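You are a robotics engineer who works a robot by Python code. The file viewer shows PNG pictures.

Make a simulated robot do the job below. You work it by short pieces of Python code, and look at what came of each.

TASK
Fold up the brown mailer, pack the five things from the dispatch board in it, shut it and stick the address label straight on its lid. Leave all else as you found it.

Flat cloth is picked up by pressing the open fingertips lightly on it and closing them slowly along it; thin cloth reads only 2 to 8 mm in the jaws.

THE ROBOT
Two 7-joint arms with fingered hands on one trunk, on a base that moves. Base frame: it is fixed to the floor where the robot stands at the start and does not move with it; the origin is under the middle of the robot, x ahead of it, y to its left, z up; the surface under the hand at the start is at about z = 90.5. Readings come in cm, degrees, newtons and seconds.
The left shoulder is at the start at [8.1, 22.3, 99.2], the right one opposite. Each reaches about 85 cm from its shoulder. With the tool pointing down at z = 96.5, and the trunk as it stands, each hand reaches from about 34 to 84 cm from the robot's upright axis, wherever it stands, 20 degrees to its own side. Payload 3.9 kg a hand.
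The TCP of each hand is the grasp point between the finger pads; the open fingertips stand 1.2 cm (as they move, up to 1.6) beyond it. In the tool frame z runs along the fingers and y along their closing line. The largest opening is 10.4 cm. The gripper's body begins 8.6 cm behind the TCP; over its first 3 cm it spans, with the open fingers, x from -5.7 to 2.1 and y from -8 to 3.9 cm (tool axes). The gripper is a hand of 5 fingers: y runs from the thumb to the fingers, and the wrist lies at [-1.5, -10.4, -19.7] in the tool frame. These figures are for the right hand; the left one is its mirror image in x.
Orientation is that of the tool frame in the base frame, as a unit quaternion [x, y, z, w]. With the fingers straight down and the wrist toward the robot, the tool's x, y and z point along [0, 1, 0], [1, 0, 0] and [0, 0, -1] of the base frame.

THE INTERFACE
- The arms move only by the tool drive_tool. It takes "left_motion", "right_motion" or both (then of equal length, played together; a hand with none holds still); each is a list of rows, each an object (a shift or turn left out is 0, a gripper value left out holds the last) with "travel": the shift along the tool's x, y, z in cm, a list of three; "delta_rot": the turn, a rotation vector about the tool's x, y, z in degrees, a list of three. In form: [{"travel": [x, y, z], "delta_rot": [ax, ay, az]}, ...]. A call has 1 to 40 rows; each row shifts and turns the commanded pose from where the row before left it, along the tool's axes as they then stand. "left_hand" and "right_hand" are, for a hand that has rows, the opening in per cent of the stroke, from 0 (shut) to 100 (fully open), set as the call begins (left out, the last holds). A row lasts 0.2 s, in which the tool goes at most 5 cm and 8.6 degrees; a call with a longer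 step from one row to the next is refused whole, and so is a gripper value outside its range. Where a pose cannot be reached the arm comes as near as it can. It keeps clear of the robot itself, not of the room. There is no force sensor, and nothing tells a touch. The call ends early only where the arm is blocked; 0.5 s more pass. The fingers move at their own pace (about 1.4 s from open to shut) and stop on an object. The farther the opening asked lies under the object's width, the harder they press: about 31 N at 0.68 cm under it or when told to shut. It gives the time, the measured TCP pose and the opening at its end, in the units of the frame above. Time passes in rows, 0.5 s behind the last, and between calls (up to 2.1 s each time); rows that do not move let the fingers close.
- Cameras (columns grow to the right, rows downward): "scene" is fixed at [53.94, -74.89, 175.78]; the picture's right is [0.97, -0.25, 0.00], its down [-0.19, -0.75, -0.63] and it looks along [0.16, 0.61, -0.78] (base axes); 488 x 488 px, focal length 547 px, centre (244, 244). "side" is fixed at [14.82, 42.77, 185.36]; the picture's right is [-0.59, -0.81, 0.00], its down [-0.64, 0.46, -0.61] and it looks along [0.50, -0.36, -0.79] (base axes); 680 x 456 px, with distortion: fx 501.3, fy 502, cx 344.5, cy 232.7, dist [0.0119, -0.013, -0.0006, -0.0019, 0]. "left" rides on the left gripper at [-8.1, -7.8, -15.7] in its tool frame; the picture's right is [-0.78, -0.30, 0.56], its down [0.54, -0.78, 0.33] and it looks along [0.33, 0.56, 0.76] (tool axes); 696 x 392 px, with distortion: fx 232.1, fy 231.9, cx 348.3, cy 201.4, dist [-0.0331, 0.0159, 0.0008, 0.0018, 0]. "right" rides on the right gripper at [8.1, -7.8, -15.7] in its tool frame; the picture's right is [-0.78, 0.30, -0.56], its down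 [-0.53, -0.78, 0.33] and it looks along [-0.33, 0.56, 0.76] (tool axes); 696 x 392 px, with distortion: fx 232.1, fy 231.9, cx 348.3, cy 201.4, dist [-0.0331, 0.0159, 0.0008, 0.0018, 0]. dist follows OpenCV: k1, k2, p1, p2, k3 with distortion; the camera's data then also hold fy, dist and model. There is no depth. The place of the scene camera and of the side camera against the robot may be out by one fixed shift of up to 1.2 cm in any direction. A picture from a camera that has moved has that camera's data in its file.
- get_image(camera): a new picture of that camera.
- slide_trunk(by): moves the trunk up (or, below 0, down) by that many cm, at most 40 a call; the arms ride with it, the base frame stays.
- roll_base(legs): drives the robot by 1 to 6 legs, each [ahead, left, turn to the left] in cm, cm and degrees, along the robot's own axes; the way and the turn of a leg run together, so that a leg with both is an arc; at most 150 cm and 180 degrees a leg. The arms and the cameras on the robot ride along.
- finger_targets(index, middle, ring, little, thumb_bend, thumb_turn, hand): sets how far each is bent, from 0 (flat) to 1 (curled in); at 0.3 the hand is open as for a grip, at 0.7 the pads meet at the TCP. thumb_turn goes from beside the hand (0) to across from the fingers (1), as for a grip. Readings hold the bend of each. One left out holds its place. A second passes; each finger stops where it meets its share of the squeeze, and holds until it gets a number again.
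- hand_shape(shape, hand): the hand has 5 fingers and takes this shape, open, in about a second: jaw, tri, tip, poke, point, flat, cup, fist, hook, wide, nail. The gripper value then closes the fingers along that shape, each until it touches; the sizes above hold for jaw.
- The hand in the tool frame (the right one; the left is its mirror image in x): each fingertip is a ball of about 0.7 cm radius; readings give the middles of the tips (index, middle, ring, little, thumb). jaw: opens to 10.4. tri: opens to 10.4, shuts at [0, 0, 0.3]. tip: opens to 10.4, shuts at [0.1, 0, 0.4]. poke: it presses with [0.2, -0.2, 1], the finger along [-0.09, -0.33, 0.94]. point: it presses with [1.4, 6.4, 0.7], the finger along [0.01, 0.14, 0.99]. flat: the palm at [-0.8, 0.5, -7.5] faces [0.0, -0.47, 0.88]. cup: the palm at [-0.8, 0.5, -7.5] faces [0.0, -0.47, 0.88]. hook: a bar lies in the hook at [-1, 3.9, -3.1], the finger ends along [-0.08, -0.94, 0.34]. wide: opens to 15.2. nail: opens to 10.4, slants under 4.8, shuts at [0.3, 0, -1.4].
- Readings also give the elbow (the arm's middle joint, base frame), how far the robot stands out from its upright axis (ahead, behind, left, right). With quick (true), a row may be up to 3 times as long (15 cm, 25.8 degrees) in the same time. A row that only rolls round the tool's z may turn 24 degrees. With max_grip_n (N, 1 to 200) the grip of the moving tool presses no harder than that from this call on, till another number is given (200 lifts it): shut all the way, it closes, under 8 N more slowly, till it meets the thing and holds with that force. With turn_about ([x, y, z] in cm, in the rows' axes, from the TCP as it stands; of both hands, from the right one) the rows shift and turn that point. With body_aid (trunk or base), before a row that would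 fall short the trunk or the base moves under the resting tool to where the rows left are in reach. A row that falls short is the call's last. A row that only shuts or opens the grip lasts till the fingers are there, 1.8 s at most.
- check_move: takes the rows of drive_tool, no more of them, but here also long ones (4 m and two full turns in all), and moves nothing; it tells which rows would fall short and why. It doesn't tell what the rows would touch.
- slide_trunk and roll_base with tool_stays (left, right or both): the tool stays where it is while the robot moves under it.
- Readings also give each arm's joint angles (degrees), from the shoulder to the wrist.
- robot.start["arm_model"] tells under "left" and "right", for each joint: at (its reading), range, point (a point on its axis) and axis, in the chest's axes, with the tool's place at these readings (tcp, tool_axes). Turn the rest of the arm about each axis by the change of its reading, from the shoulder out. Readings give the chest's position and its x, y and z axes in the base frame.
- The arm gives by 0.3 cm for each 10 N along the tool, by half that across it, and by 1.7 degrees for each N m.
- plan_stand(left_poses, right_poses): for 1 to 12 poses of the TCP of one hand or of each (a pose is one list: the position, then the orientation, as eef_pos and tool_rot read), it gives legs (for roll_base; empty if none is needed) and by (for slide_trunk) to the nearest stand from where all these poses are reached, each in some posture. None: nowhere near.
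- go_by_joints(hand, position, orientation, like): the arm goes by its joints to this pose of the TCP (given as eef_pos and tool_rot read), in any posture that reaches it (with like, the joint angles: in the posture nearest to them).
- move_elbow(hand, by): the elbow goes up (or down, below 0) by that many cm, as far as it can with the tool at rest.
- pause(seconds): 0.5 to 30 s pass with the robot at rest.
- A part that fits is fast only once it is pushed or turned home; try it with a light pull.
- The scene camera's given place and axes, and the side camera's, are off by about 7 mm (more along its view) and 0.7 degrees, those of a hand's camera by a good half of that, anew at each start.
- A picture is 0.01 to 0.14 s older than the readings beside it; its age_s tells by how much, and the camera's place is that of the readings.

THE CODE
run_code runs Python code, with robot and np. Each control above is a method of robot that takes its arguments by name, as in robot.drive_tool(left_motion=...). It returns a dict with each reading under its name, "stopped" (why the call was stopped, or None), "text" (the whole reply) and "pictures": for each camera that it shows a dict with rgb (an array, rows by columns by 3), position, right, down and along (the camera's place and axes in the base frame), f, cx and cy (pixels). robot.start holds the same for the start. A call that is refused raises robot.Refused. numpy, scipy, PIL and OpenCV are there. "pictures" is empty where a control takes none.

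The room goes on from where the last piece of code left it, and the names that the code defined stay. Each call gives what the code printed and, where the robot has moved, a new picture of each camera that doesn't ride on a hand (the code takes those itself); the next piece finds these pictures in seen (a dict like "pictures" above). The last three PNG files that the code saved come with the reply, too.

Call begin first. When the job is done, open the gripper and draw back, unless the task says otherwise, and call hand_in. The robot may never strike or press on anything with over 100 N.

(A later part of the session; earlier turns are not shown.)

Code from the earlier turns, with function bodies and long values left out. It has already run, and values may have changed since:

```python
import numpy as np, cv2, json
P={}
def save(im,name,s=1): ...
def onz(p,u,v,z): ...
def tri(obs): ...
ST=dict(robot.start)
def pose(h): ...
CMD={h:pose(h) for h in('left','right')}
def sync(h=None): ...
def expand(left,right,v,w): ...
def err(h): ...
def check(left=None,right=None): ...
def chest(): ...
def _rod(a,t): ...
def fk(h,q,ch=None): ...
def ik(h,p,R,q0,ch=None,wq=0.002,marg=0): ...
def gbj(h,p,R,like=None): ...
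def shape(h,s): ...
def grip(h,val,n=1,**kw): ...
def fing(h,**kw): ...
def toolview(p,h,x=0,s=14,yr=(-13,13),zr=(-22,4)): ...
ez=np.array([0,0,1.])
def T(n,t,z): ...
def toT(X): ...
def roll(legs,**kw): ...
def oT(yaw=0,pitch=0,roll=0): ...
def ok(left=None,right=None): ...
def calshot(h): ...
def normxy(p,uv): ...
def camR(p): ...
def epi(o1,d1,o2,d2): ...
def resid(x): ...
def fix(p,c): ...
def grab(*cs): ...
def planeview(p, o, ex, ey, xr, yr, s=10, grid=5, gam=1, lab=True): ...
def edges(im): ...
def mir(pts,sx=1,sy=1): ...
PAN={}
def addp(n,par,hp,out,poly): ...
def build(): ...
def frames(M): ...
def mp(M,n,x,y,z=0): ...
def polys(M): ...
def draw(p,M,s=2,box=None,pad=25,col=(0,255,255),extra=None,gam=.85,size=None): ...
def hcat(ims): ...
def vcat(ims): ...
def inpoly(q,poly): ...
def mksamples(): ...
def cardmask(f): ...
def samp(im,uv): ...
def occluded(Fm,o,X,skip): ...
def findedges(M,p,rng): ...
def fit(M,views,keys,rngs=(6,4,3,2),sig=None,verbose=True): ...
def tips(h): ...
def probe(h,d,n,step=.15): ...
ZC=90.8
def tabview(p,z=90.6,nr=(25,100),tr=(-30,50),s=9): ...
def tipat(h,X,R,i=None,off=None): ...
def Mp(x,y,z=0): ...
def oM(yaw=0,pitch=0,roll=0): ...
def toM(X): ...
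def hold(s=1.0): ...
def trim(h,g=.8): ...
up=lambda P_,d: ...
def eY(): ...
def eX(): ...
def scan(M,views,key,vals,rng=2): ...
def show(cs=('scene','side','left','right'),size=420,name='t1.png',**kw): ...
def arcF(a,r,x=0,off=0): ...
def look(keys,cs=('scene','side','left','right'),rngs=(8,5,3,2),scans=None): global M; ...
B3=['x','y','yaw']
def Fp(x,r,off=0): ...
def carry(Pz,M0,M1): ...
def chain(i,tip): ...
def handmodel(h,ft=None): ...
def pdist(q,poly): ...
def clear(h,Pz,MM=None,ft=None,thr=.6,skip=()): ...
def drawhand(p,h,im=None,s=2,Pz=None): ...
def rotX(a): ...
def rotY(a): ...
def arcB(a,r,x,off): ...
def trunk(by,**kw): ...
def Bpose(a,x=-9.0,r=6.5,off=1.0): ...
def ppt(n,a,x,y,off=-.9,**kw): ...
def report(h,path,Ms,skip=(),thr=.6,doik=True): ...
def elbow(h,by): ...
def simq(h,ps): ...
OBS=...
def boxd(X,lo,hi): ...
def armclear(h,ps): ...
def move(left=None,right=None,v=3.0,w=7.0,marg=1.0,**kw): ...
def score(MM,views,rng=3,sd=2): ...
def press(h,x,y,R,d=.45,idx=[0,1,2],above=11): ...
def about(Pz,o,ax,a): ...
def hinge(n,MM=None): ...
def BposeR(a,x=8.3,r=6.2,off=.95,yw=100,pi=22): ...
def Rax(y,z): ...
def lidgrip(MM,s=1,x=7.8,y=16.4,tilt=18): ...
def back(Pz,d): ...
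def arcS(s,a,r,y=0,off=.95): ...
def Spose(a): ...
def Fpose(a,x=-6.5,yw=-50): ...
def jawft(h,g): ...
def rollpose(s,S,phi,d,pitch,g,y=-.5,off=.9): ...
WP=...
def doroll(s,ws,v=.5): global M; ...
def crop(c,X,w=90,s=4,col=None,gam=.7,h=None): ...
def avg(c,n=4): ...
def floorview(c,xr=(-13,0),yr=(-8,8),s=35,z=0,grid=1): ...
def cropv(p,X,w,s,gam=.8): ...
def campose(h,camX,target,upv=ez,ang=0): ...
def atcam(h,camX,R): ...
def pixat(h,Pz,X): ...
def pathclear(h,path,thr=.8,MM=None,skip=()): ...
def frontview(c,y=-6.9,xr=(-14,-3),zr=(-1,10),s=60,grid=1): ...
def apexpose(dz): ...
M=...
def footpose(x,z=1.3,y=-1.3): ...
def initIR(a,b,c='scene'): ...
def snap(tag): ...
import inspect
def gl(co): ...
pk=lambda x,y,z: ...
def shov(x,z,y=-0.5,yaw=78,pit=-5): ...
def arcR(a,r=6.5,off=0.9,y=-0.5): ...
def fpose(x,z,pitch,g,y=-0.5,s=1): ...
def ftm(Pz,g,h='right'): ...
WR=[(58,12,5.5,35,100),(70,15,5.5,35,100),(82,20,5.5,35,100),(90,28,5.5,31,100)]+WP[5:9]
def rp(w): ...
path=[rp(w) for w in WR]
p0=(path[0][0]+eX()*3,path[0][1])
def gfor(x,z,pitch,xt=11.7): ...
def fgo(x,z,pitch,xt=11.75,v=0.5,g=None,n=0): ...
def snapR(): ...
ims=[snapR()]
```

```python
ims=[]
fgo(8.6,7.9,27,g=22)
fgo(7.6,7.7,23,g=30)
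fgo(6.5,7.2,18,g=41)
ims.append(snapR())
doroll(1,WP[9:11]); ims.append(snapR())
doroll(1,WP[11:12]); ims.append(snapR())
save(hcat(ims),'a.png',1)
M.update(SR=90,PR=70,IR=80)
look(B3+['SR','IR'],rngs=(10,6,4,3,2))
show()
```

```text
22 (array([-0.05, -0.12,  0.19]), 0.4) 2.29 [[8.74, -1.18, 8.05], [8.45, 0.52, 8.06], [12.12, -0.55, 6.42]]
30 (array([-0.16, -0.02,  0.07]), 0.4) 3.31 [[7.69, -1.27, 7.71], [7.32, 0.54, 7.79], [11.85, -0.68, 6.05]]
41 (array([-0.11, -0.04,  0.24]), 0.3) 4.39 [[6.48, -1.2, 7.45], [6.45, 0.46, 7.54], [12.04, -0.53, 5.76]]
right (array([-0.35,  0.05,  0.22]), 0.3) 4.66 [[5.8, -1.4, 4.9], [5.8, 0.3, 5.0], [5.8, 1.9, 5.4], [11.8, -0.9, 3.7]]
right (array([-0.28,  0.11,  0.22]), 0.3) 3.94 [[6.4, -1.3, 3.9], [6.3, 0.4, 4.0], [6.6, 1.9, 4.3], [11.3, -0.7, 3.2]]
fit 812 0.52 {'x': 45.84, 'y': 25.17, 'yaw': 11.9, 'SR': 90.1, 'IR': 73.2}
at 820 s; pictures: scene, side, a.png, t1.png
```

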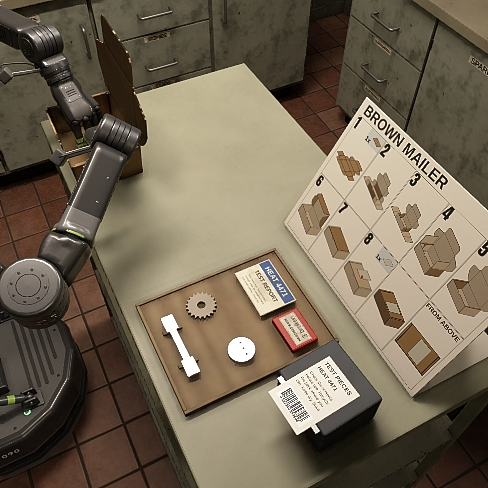

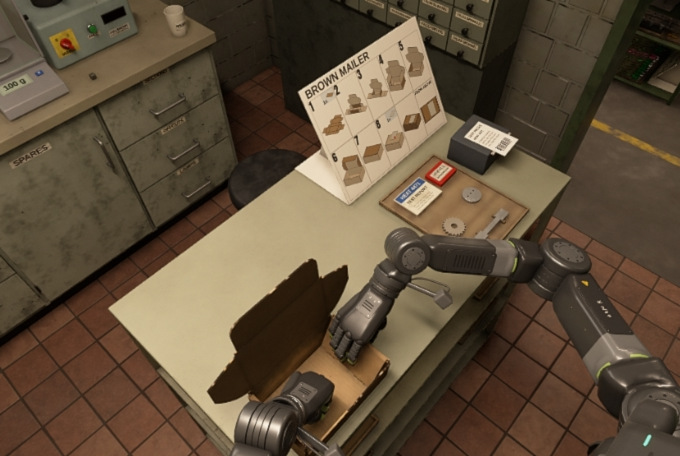

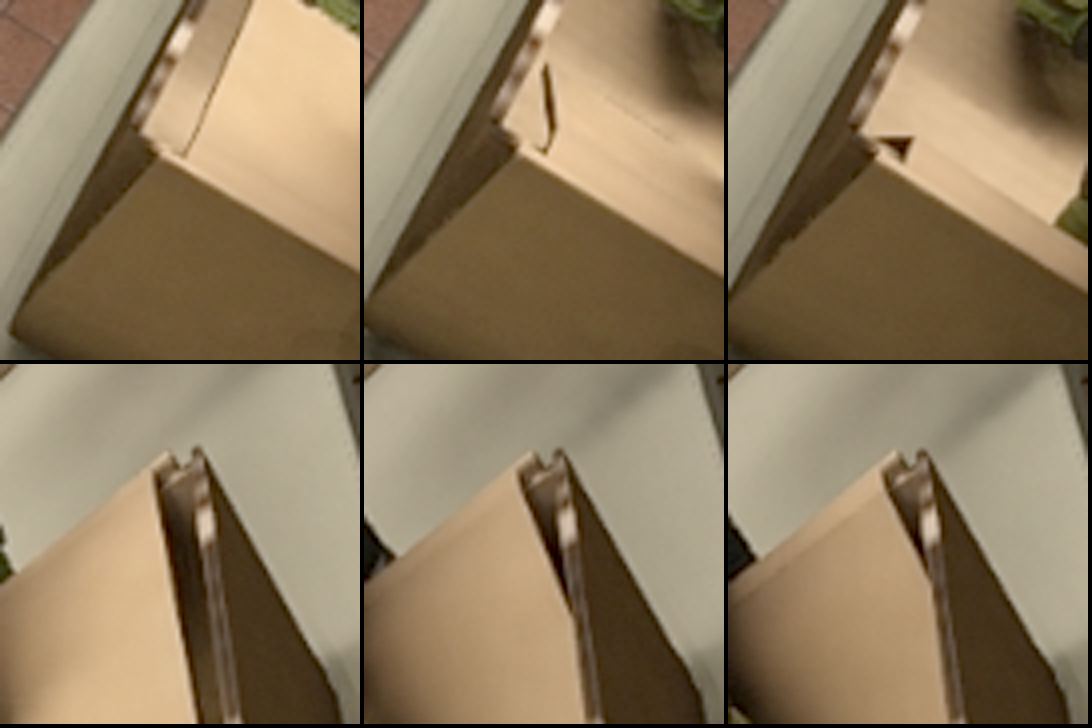

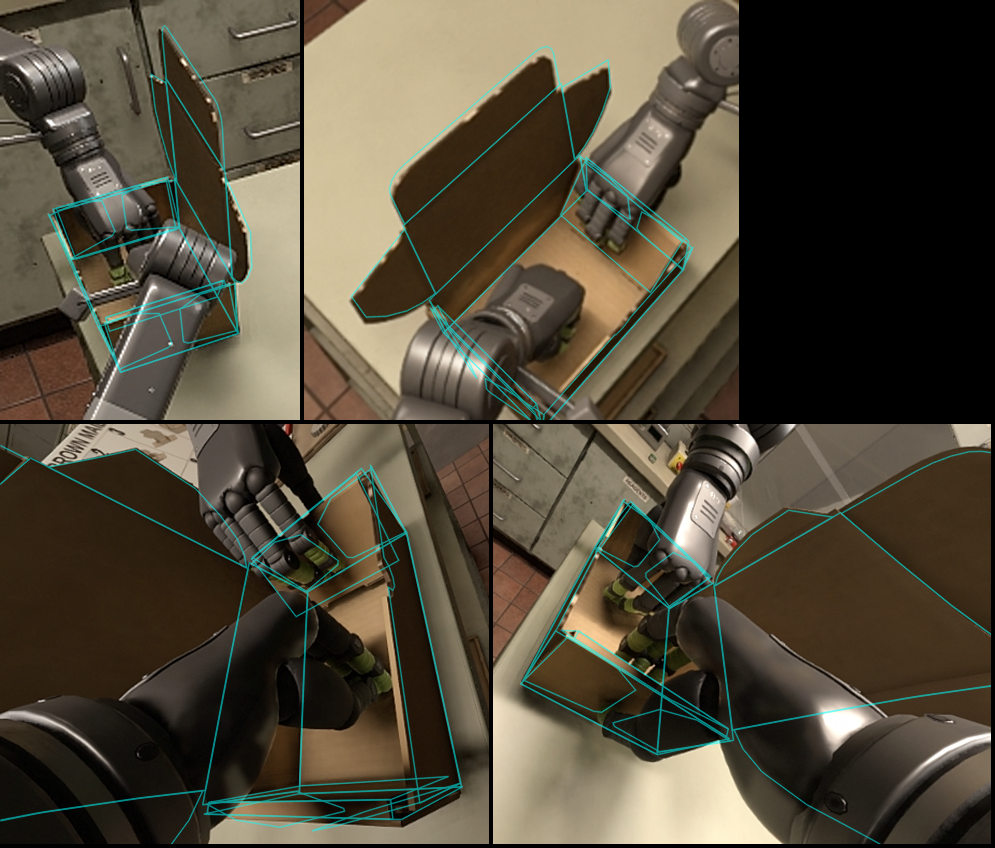

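```python
ims=[]
def snapR():
    grab('right','left','side')
    return vcat([crop('right',Mp(9.4,-6,6),w=90,s=4,gam=0.6),crop('side',Mp(9,-3,3),w=90,s=4,gam=0.6)])
for a in [(7.2,3.0,7),(7.9,2.3,4),(8.5,1.9,2)]:
    fgo(*a,xt=11.75,n=0.5); ims.append(snapR())
move(right=(Mp(10.6,-0.5,1.9),oM(90,0,0)),v=0.5,quiet=True)
grip('right',0,3,max_grip_n=10); print(ST['right_width'],[toM(t).round(2).tolist() for t in np.array(tips('right'))[[0,1,4]]]); ims.append(snapR())
save(hcat(ims),'a.png',1)
```

```text
30.0 (array([-0.2 ,  0.1 ,  0.25]), 0.3) 2.9 [[7.08, -1.21, 3.2], [7.13, 0.43, 3.24], [11.51, -0.67, 2.8]]
23.0 (array([-0.24,  0.05,  0.34]), 0.2) 2.44 [[7.73, -1.22, 2.6], [7.73, 0.33, 2.75], [11.2, -0.74, 2.51]]
17.0 (array([-0.11, -0.06,  0.49]), 0.6) 2.06 [[8.42, -1.18, 2.39], [8.34, 0.5, 2.52], [11.23, -0.57, 2.61]]
2.28 [[8.37, -1.22, 2.45], [8.27, 0.42, 2.39], [11.29, -0.64, 2.65]]
at 826 s; pictures: scene, side, a.png
```

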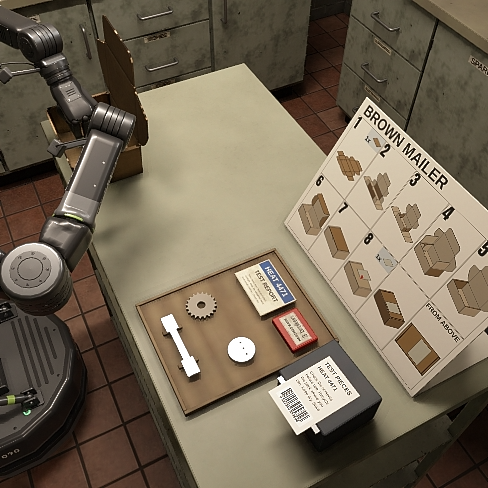

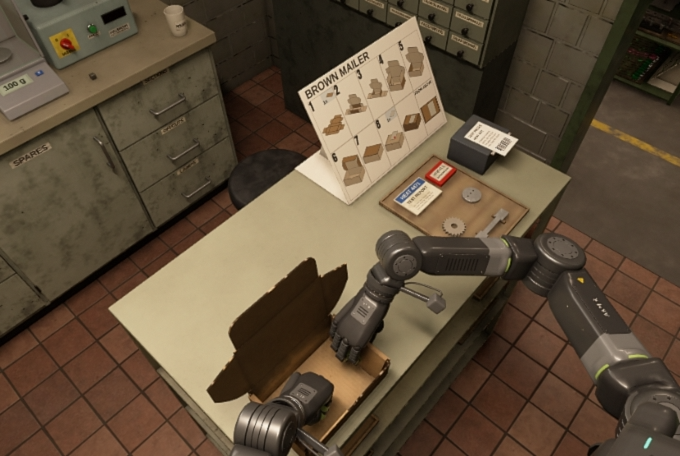

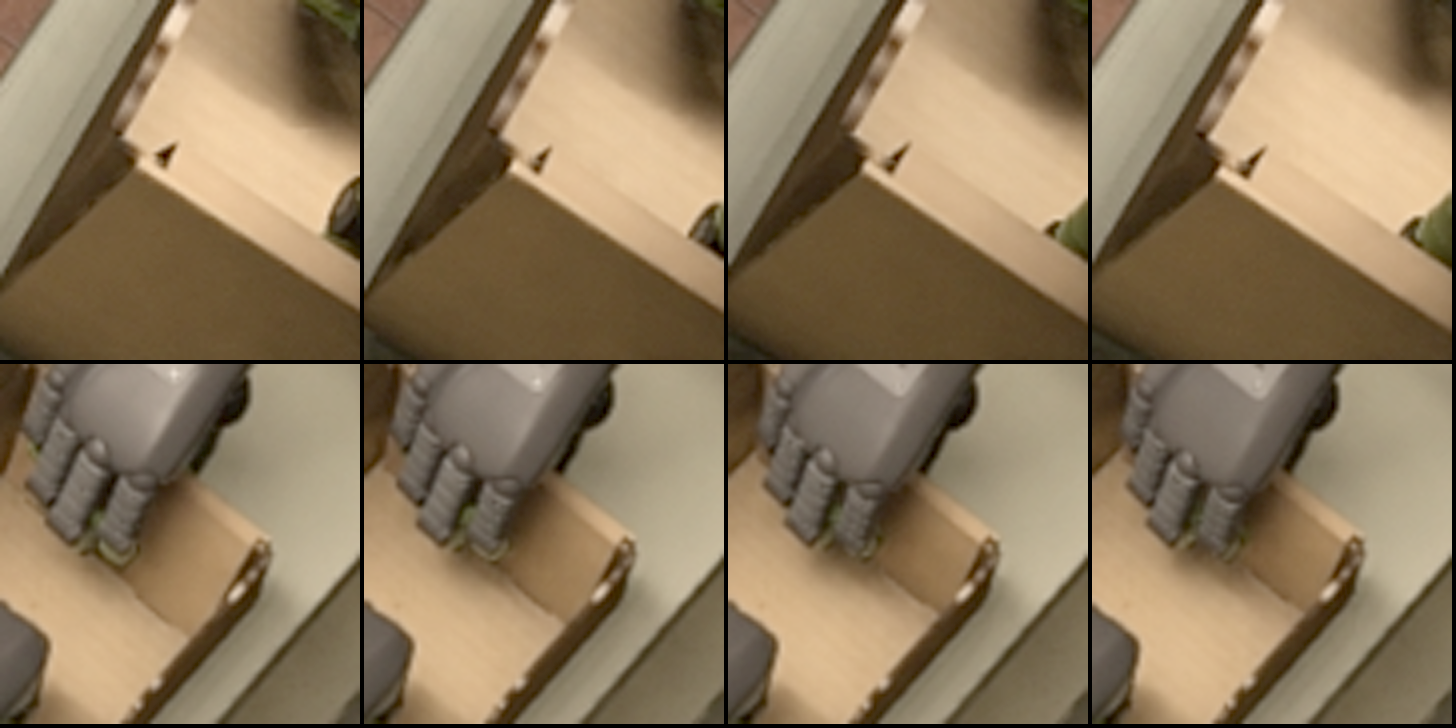

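```python
print(toM(pose('right')[0]).round(2),err('right'))
ims=[]
zz=toM(pose('right')[0])[2]
move(right=(Mp(10.3,-0.5,zz+0.05),oM(90,0,0)),v=0.3,quiet=True); hold(0.6)
print(ST['right_width'],err('right'),[toM(t).round(2).tolist() for t in np.array(tips('right'))[[0,1,4]]]); ims.append(snapR())
grip('right',0,3,max_grip_n=18); print(ST['right_width'],err('right'),[toM(t).round(2).tolist() for t in np.array(tips('right'))[[0,1,4]]]); ims.append(snapR())
save(hcat(ims),'a.png',1)
```

```text
[10.16 -0.66  2.73] (array([-0.25,  0.4 ,  0.83]), 0.6)
1.91 (array([-0.28,  0.14,  0.13]), 0.4) [[8.26, -1.32, 2.56], [8.26, 0.35, 2.65], [11.31, -0.72, 2.72]]
1.84 (array([-0.27,  0.09,  0.1 ]), 0.4) [[8.55, -1.32, 2.55], [8.46, 0.32, 2.54], [11.32, -0.76, 2.7]]
at 828 s; pictures: scene, side, a.png
```

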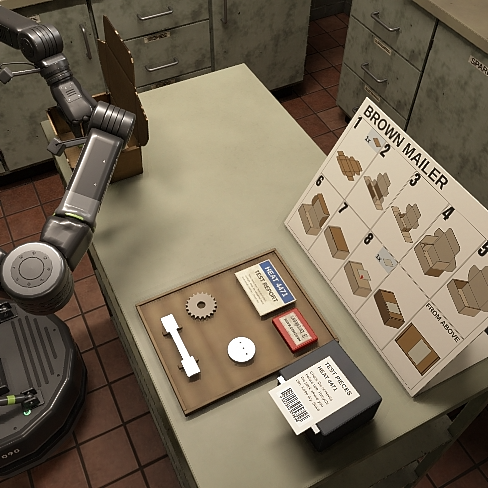

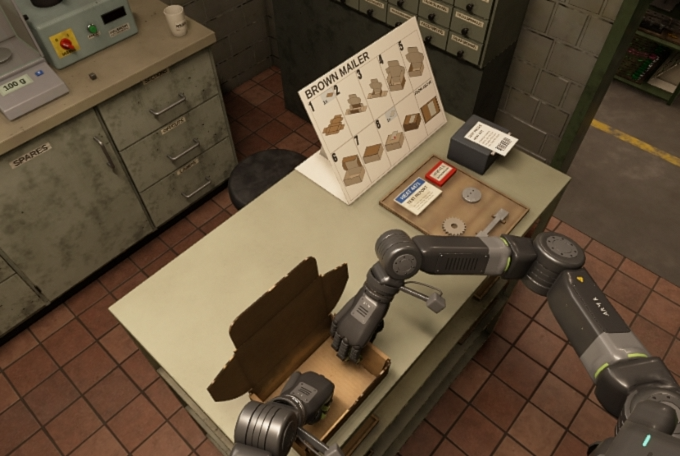

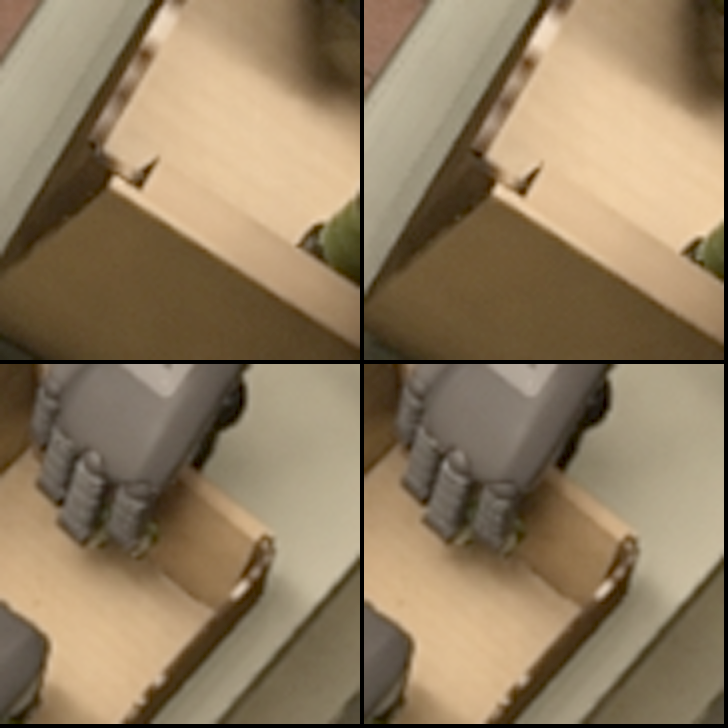

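```python
ims=[]
th=np.array(tips('right'))[4]
Pz0=CMD['right']
for a in (5,10):
    Rr=oM(90,a,0); dR=Rr*Pz0[1].inv()
    move(right=(th+dR.apply(Pz0[0]-th)+ez*0.05,Rr),v=0.3,w=1.5,quiet=True); hold(0.6)
    print(a,ST['right_width'],err('right'),[toM(t).round(2).tolist() for t in np.array(tips('right'))[[0,1,4]]]); ims.append(snapR())
save(hcat(ims),'a.png',1)
```

```text
5 1.58 (array([-0.21, -0.1 , -0.08]), 0.2) [[8.94, -1.34, 2.66], [8.84, 0.38, 2.58], [11.23, -0.77, 2.71]]
10 1.16 (array([-0.21, -0.31, -0.14]), 0.4) [[9.44, -1.38, 2.82], [9.41, 0.29, 2.92], [11.29, -0.75, 2.52]]
at 832 s; pictures: scene, side, a.png
```

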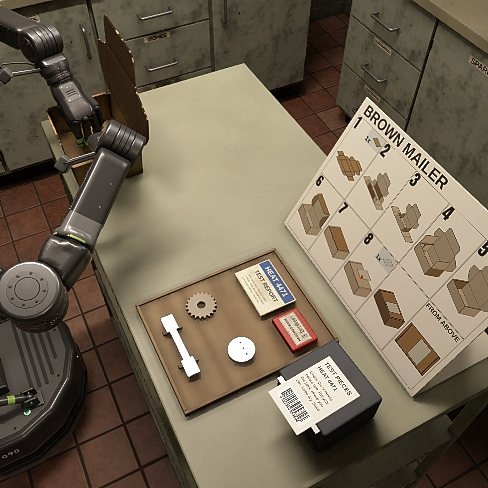

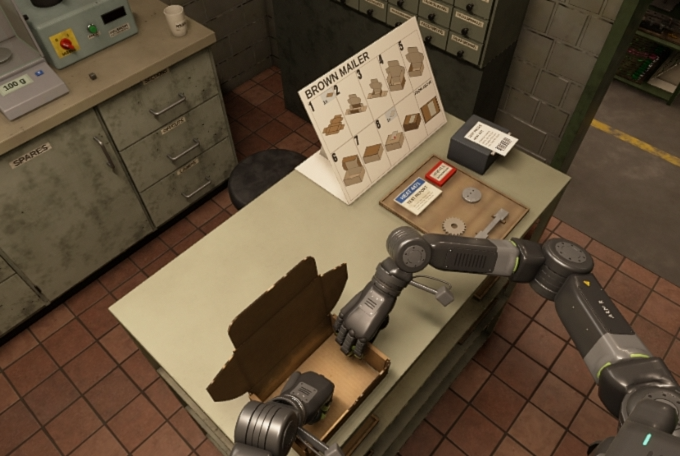

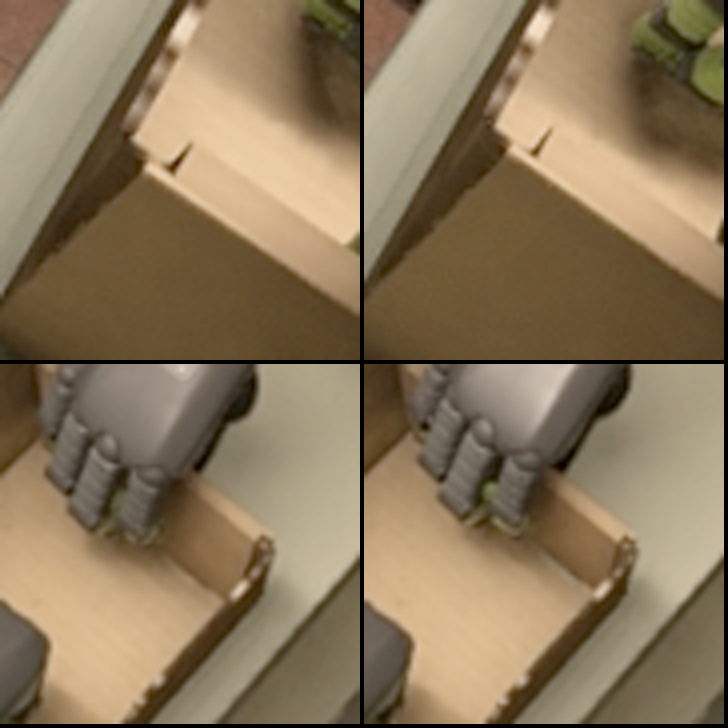

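```python
ims=[]
for a in (5,0):
    Rr=oM(90,a,0); dR=Rr*Pz0[1].inv()
    move(right=(th+dR.apply(Pz0[0]-th)+eX()*0.15,Rr),v=0.3,w=1.5,quiet=True); hold(0.5)
    print(a,ST['right_width'],err('right'),[toM(t).round(2).tolist() for t in np.array(tips('right'))[[0,1,4]]])
ims.append(snapR())
for g in (12,20,32,42):
    grip('right',g,2)
    print(g,ST['right_width'],[toM(t).round(2).tolist() for t in np.array(tips('right'))[[0,1,4]]]); ims.append(snapR())
save(hcat(ims),'a.png',1)
```

```text
5 0.94 (array([-0.23, -0.19,  0.02]), 0.3) [[9.4, -1.47, 2.61], [9.39, 0.3, 2.69], [11.32, -0.74, 2.6]]
0 0.94 (array([-0.11,  0.01,  0.15]), 0.4) [[9.33, -1.24, 2.6], [9.15, 0.48, 2.73], [11.17, -0.58, 2.7]]
12 1.28 [[9.03, -1.4, 2.39], [9.0, 0.39, 2.59], [11.33, -0.73, 2.55]]
20 2.12 [[8.62, -1.42, 2.46], [8.65, 0.37, 2.49], [12.18, -0.8, 2.56]]
32 3.37 [[7.98, -1.36, 2.48], [7.89, 0.33, 2.4], [12.8, -0.81, 2.53]]
42 4.33 [[7.43, -1.36, 2.45], [7.39, 0.42, 2.41], [13.27, -0.81, 2.49]]
at 839 s; pictures: scene, side, a.png
```

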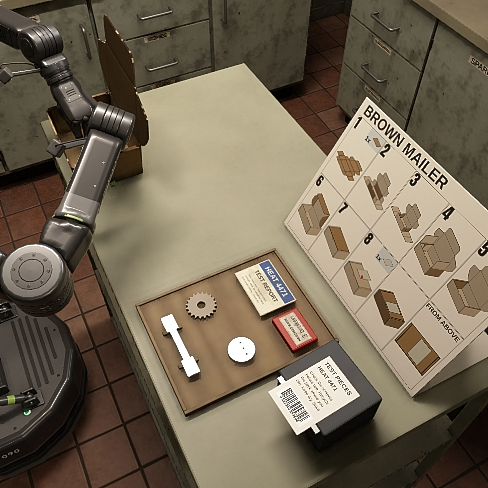

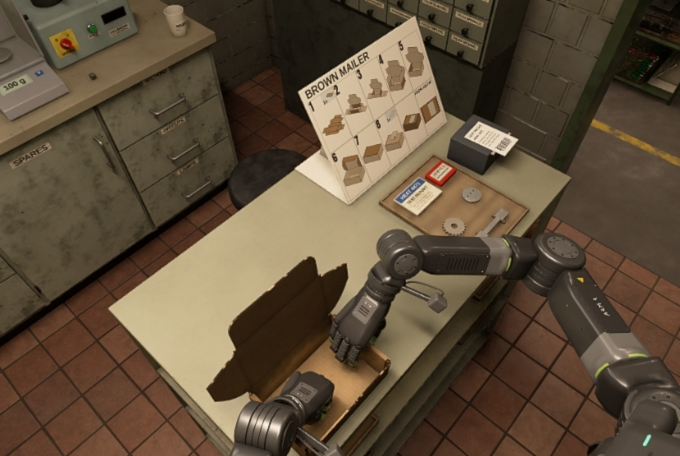

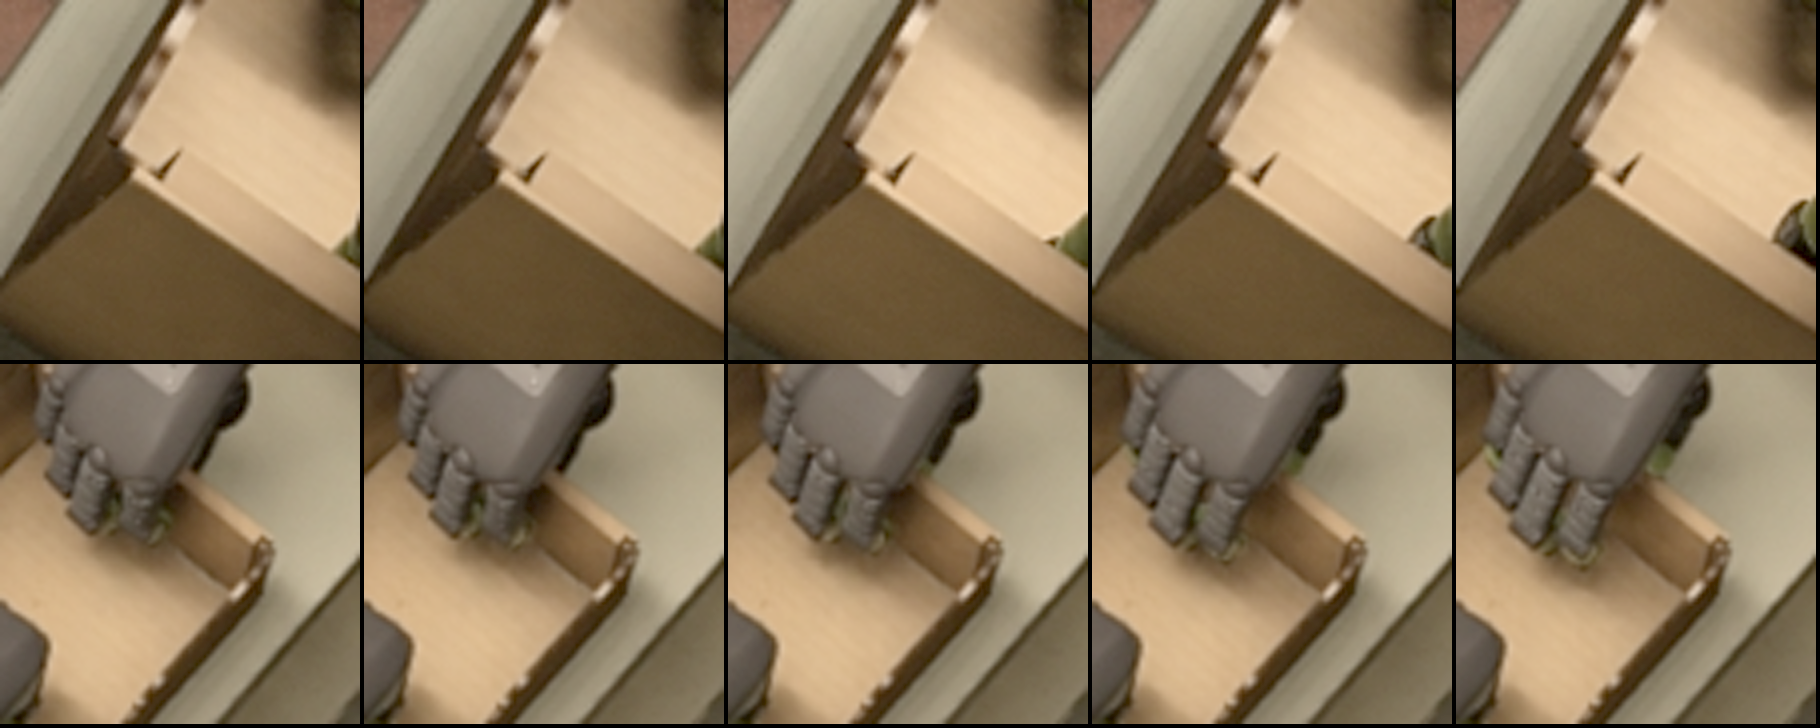

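```python
move(right=up(CMD['right'],11),v=2)
move(left=up(CMD['left'],13),v=2)
M.update(SR=90,PR=90,IR=90,FR=90,BR=90,FL=90,BL=90,B=86,F=86)
look(B3+['F','B','L','SL','SR','LT','LL','LR'])
print({k:round(v,1) for k,v in M.items()})
show()
ims=[planeview(P[c],Mp(0,0,0),eX(),eY(),(-13,13),(-8,8),25,1,0.6) for c in ('side','left','right')]
save(vcat(ims),'a.png',1)
```

```text
right [ 47.13  14.91 104.67] err [-0.39  0.06  0.09] 0.2 w 4.34 q [ 92  39 -63  91 110 -85 -34]
left [ 42.43  28.56 104.4 ] err [-0.25  0.1   0.05] 0.0 w 0.03 q [105  36 -81  99 108 -67 -12]
fit 1037 0.49 {'x': 45.78, 'y': 25.59, 'yaw': 11.4, 'F': 86.1, 'B': 84.0, 'L': -0.4, 'SL': 92.2, 'SR': 87.8, 'LT': 2.8, 'LL': 3.8, 'LR': 1.3}
{'x': 45.8, 'y': 25.6, 'z': 90.8, 'yaw': 11.4, 'F': 86.1, 'B': 84.0, 'L': -0.4, 'LT': 2.8, 'FR': 90, 'BR': 90, 'LR': 1.3, 'SR': 87.8, 'PR': 90, 'IR': 90, 'FL': 90, 'BL': 90, 'LL': 3.8, 'SL': 92.2, 'PL': 90, 'IL': 90, 'rx': 0, 'ry': 0}
at 843 s; pictures: scene, side, t1.png, a.png
```

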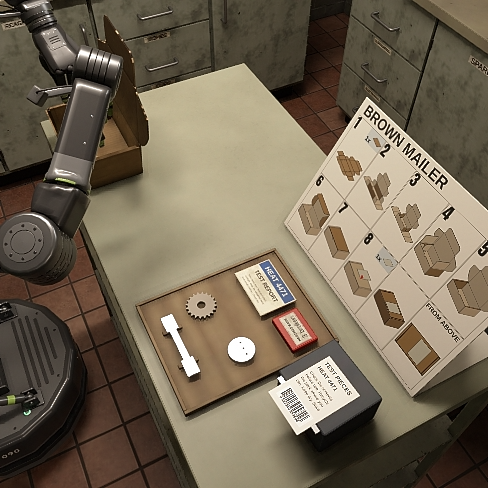

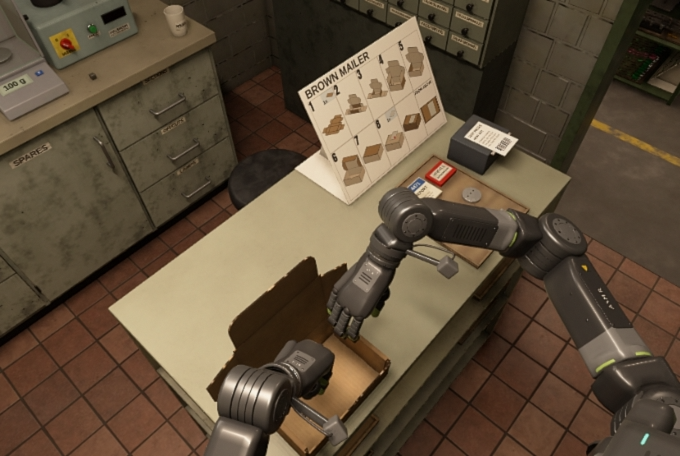

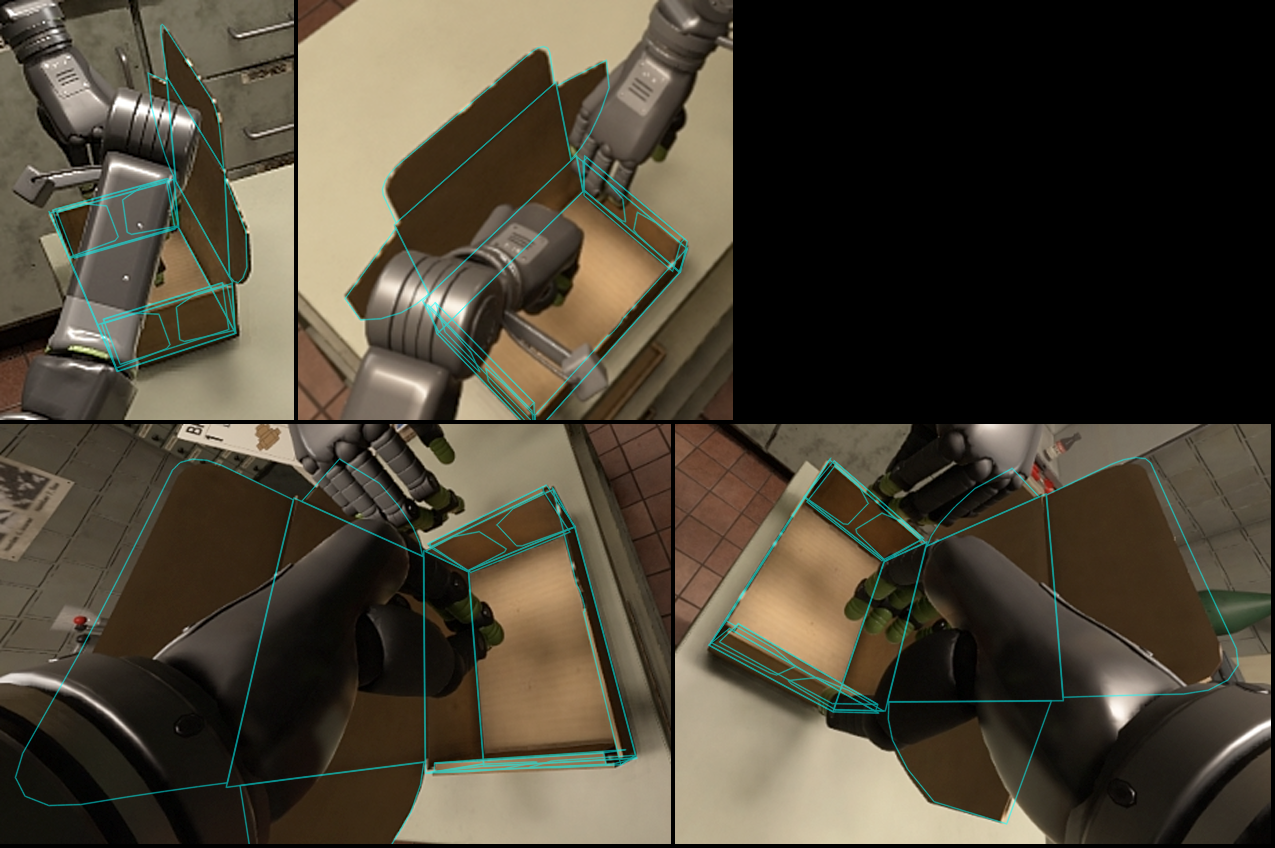

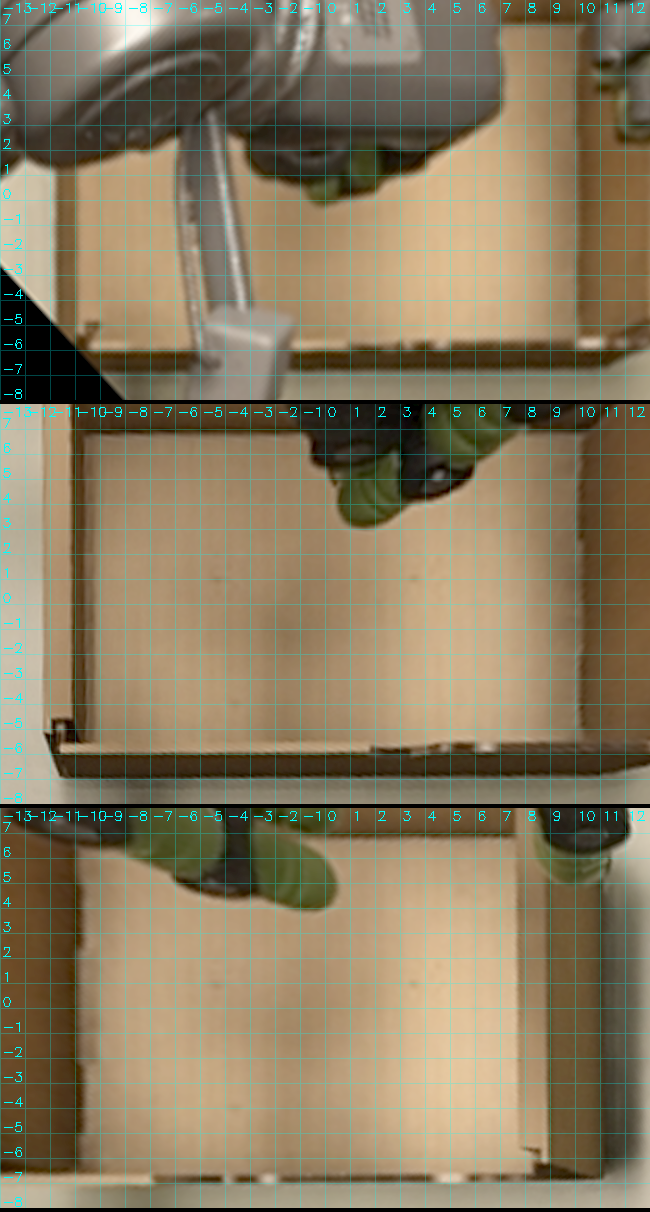

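```python
for k in ('L','LT','LL','LR','F','B','SL','IL','PL'): print(k,PAN[k]['hp'],PAN[k]['poly'][:,:2].round(1).tolist())
Lp=(T(42,33,108),oT(-50,0,0))
print(ok(left=[up(CMD['left'],4),Lp]))
move(left=[up(CMD['left'],4),Lp],v=3)
look(B3+['F','B','L','SL','SR'])
Rg=(Mp(10.45,-0.5,4.3),oM(95,0,0))
move(right=[up(Rg,8),Rg],v=1.5)
grip('right',0,3,max_grip_n=15)
look(B3+['F','B','L'])
print(ST['right_width'],toT(Mp(0,0,0)),ST['robot x, y, heading'])
show()
```

```text
L [ 0.  14.2  0. ] [[9.7, 14.2], [-9.7, 14.2], [-9.7, 27.6], [9.7, 27.6]]
LT [ 0.  27.6  0. ] [[-9.5, 27.6], [9.5, 27.6], [9.5, 32.4], [9.3, 33.2], [8.9, 33.8], [8.3, 34.2], [7.5, 34.4], [-7.5, 34.4], [-8.3, 34.2], [-8.9, 33.8], [-9.3, 33.2], [-9.5, 32.4]]
LL [-9.7  0.   0. ] [[-9.7, 27.0], [-9.7, 14.4], [-11.2, 14.8], [-12.8, 15.8], [-14.6, 17.8], [-16.1, 20.3], [-16.2, 24.7]]
LR [9.7 0.  0. ] [[9.7, 27.0], [9.7, 14.4], [11.2, 14.8], [12.8, 15.8], [14.6, 17.8], [16.1, 20.3], [16.2, 24.7]]
F [ 0.  -6.9  0. ] [[10.5, -6.9], [-10.5, -6.9], [-10.5, -14.2], [-1.0, -14.2], [-0.8, -13.6], [-0.3, -13.2], [0.3, -13.2], [0.8, -13.6], [1.0, -14.2], [10.5, -14.2]]
B [0.  6.9 0. ] [[10.5, 6.9], [-10.5, 6.9], [-10.5, 14.2], [10.5, 14.2]]
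SL [-10.7   0.    0. ] [[-10.7, 7.0], [-10.7, -7.0], [-18.1, -7.0], [-18.1, 7.0]]
IL [-18.7   0.    0. ] [[-18.7, 6.6], [-18.7, -6.6], [-25.8, -6.4], [-25.8, 6.4]]
PL [-18.1   0.    0. ] [[-18.1, 6.6], [-18.1, -6.6], [-18.7, -6.6], [-18.7, 6.6]]
True
left [ 33.76  41.39 107.81] err [-0.17  0.14 -0.19] 0.3 w 0.03 q [111  64 -78 120 104 -72  10]
fit 1118 0.47 {'x': 45.88, 'y': 25.6, 'yaw': 11.2, 'F': 85.3, 'B': 84.1, 'L': -0.2, 'SL': 90.5, 'SR': 87.3}
right [47.17 15.26 94.87] err [-0.24  0.01 -0.23] 0.3 w 4.34 q [ 82  40 -66  93 105 -78 -43]
fit 1030 0.49 {'x': 46.02, 'y': 25.75, 'yaw': 10.0, 'F': 85.1, 'B': 82.7, 'L': 1.2}
0.47 [50.47859759 15.26960602 90.8       ] [-1.26, 15.13, 12.5]
at 850 s; pictures: scene, side, t1.png
```

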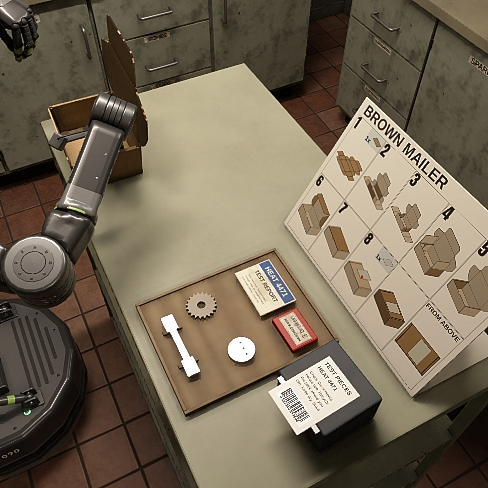

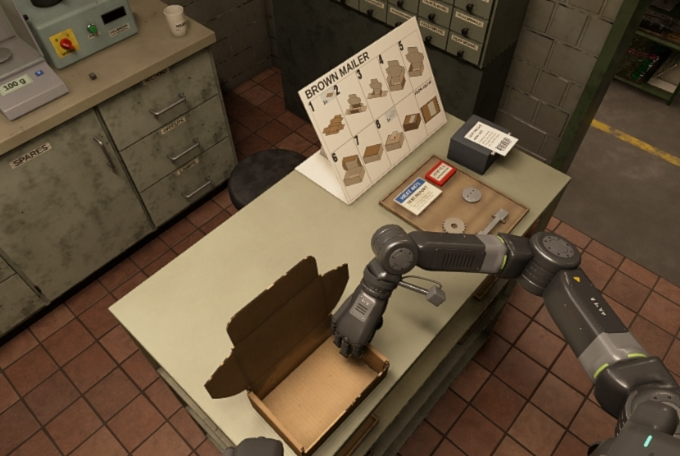

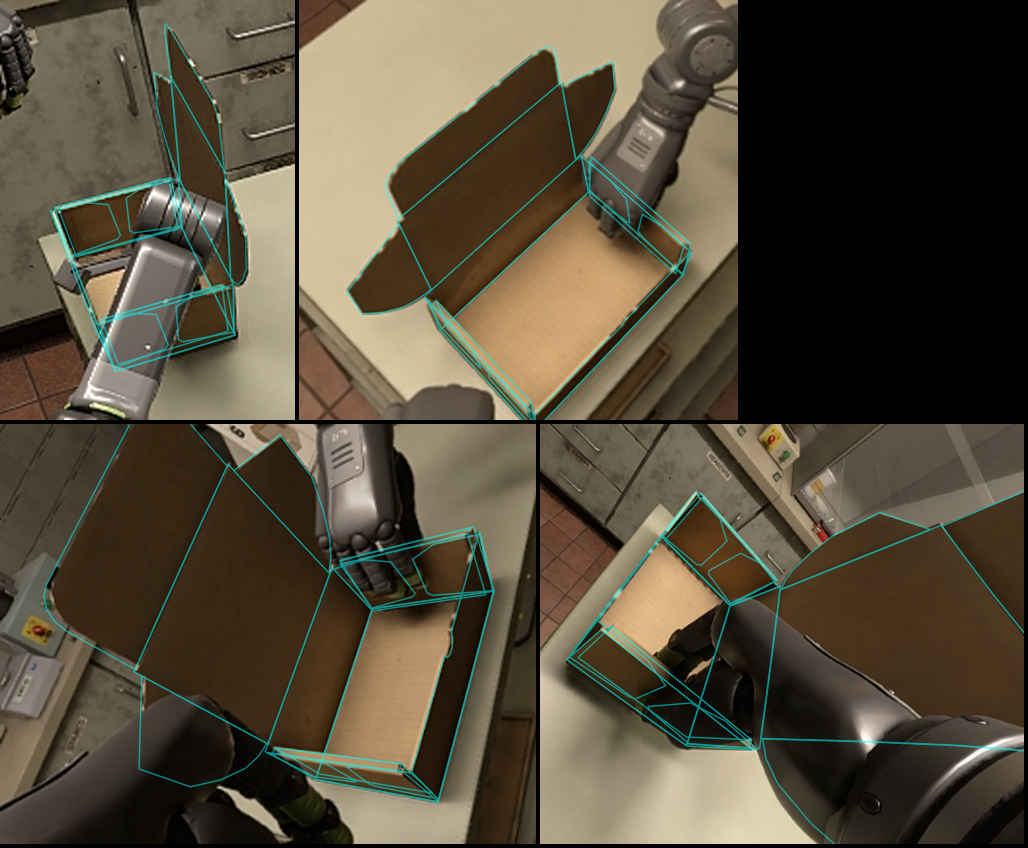

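```python
print(ST['right_elbow'],ST['left_elbow'])
move(right=up(CMD['right'],0.45),v=0.5,quiet=True)
p_before=pose('right')[0].copy()
r=roll([[0,-19,0]])
sync()
dp=pose('right')[0]-p_before
print(dp,ST['robot x, y, heading'],ST['stopped'])
M['x']+=dp[0]; M['y']+=dp[1]
look(B3+['F','B','L'],rngs=(12,8,5,3,2))
print(toT(Mp(0,0,0)))
show()
```

```text
[35.83, -19.46, 106.91] [5.73, 68.63, 117.24]
None [2.41, -3.5, 12.9]
[  4.06 -18.47   0.04] [2.41, -3.5, 12.9] None
fit 1073 0.5 {'x': 50.63, 'y': 7.3, 'yaw': 8.3, 'F': 86.2, 'B': 83.5, 'L': -0.1}
[51.01532533 -3.73720039 90.8       ]
at 853 s; pictures: scene, side, t1.png
```

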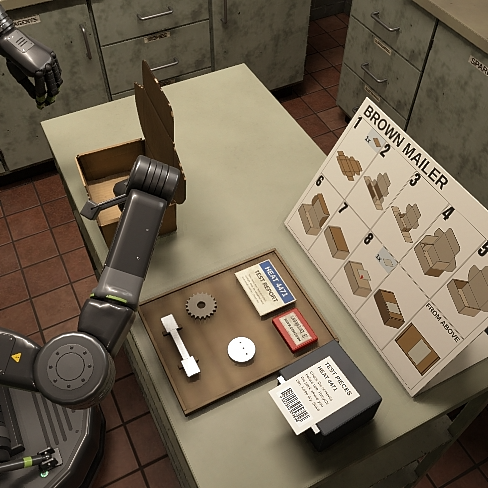

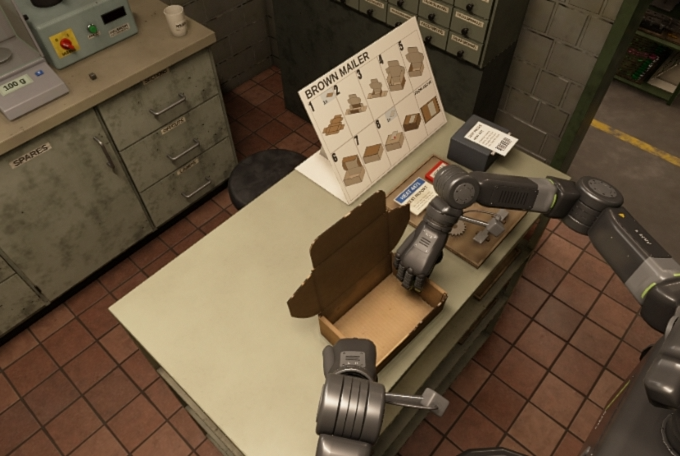

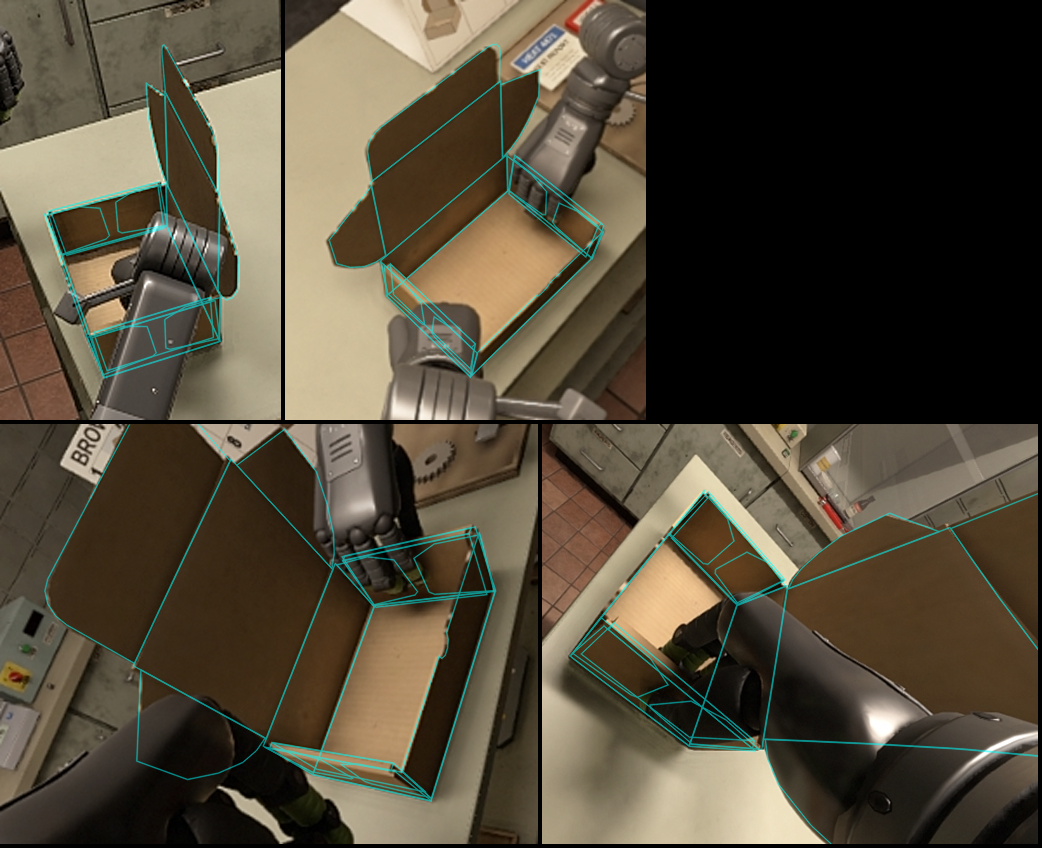

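```python
Mn=dict(M); c_=T(53,-3.5,ZC); Mn.update(x=c_[0],y=c_[1],yaw=12.6)
move(right=up(carry(CMD['right'],M,Mn),-0.25),v=0.5,w=1.5)
M.update(x=Mn['x'],y=Mn['y'],yaw=Mn['yaw'])
grip('right',40,2)
move(right=up(CMD['right'],9),v=2)
look(B3+['F','B','L','SL','SR'])
print(toT(Mp(0,0,0)))
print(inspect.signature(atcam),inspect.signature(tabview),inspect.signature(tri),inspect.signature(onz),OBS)
V1=(T(52,-30,107),oT(30,0,0))
print(ok(right=[V1]))
move(right=V1,v=3,rh=100)
avg('right',4); avg('scene',4); avg('side',4)
VI=[dict(P['right'])]
save(P['right']['rgb'],'a.png',2)
```

```text
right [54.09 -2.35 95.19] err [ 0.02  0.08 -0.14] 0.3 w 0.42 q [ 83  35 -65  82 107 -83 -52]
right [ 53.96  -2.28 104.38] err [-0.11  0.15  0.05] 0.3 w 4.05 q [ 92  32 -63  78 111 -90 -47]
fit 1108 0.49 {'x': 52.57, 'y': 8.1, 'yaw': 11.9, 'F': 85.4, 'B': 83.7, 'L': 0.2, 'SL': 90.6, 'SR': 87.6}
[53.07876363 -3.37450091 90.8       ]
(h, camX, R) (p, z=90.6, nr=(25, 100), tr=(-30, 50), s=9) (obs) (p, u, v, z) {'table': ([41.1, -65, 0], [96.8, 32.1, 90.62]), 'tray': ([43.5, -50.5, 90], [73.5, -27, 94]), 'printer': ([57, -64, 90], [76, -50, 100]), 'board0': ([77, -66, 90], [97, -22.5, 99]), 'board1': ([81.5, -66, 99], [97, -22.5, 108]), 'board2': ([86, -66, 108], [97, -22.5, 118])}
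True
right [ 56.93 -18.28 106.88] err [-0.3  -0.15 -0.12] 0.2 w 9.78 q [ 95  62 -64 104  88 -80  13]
at 861 s; pictures: scene, side, a.png
```

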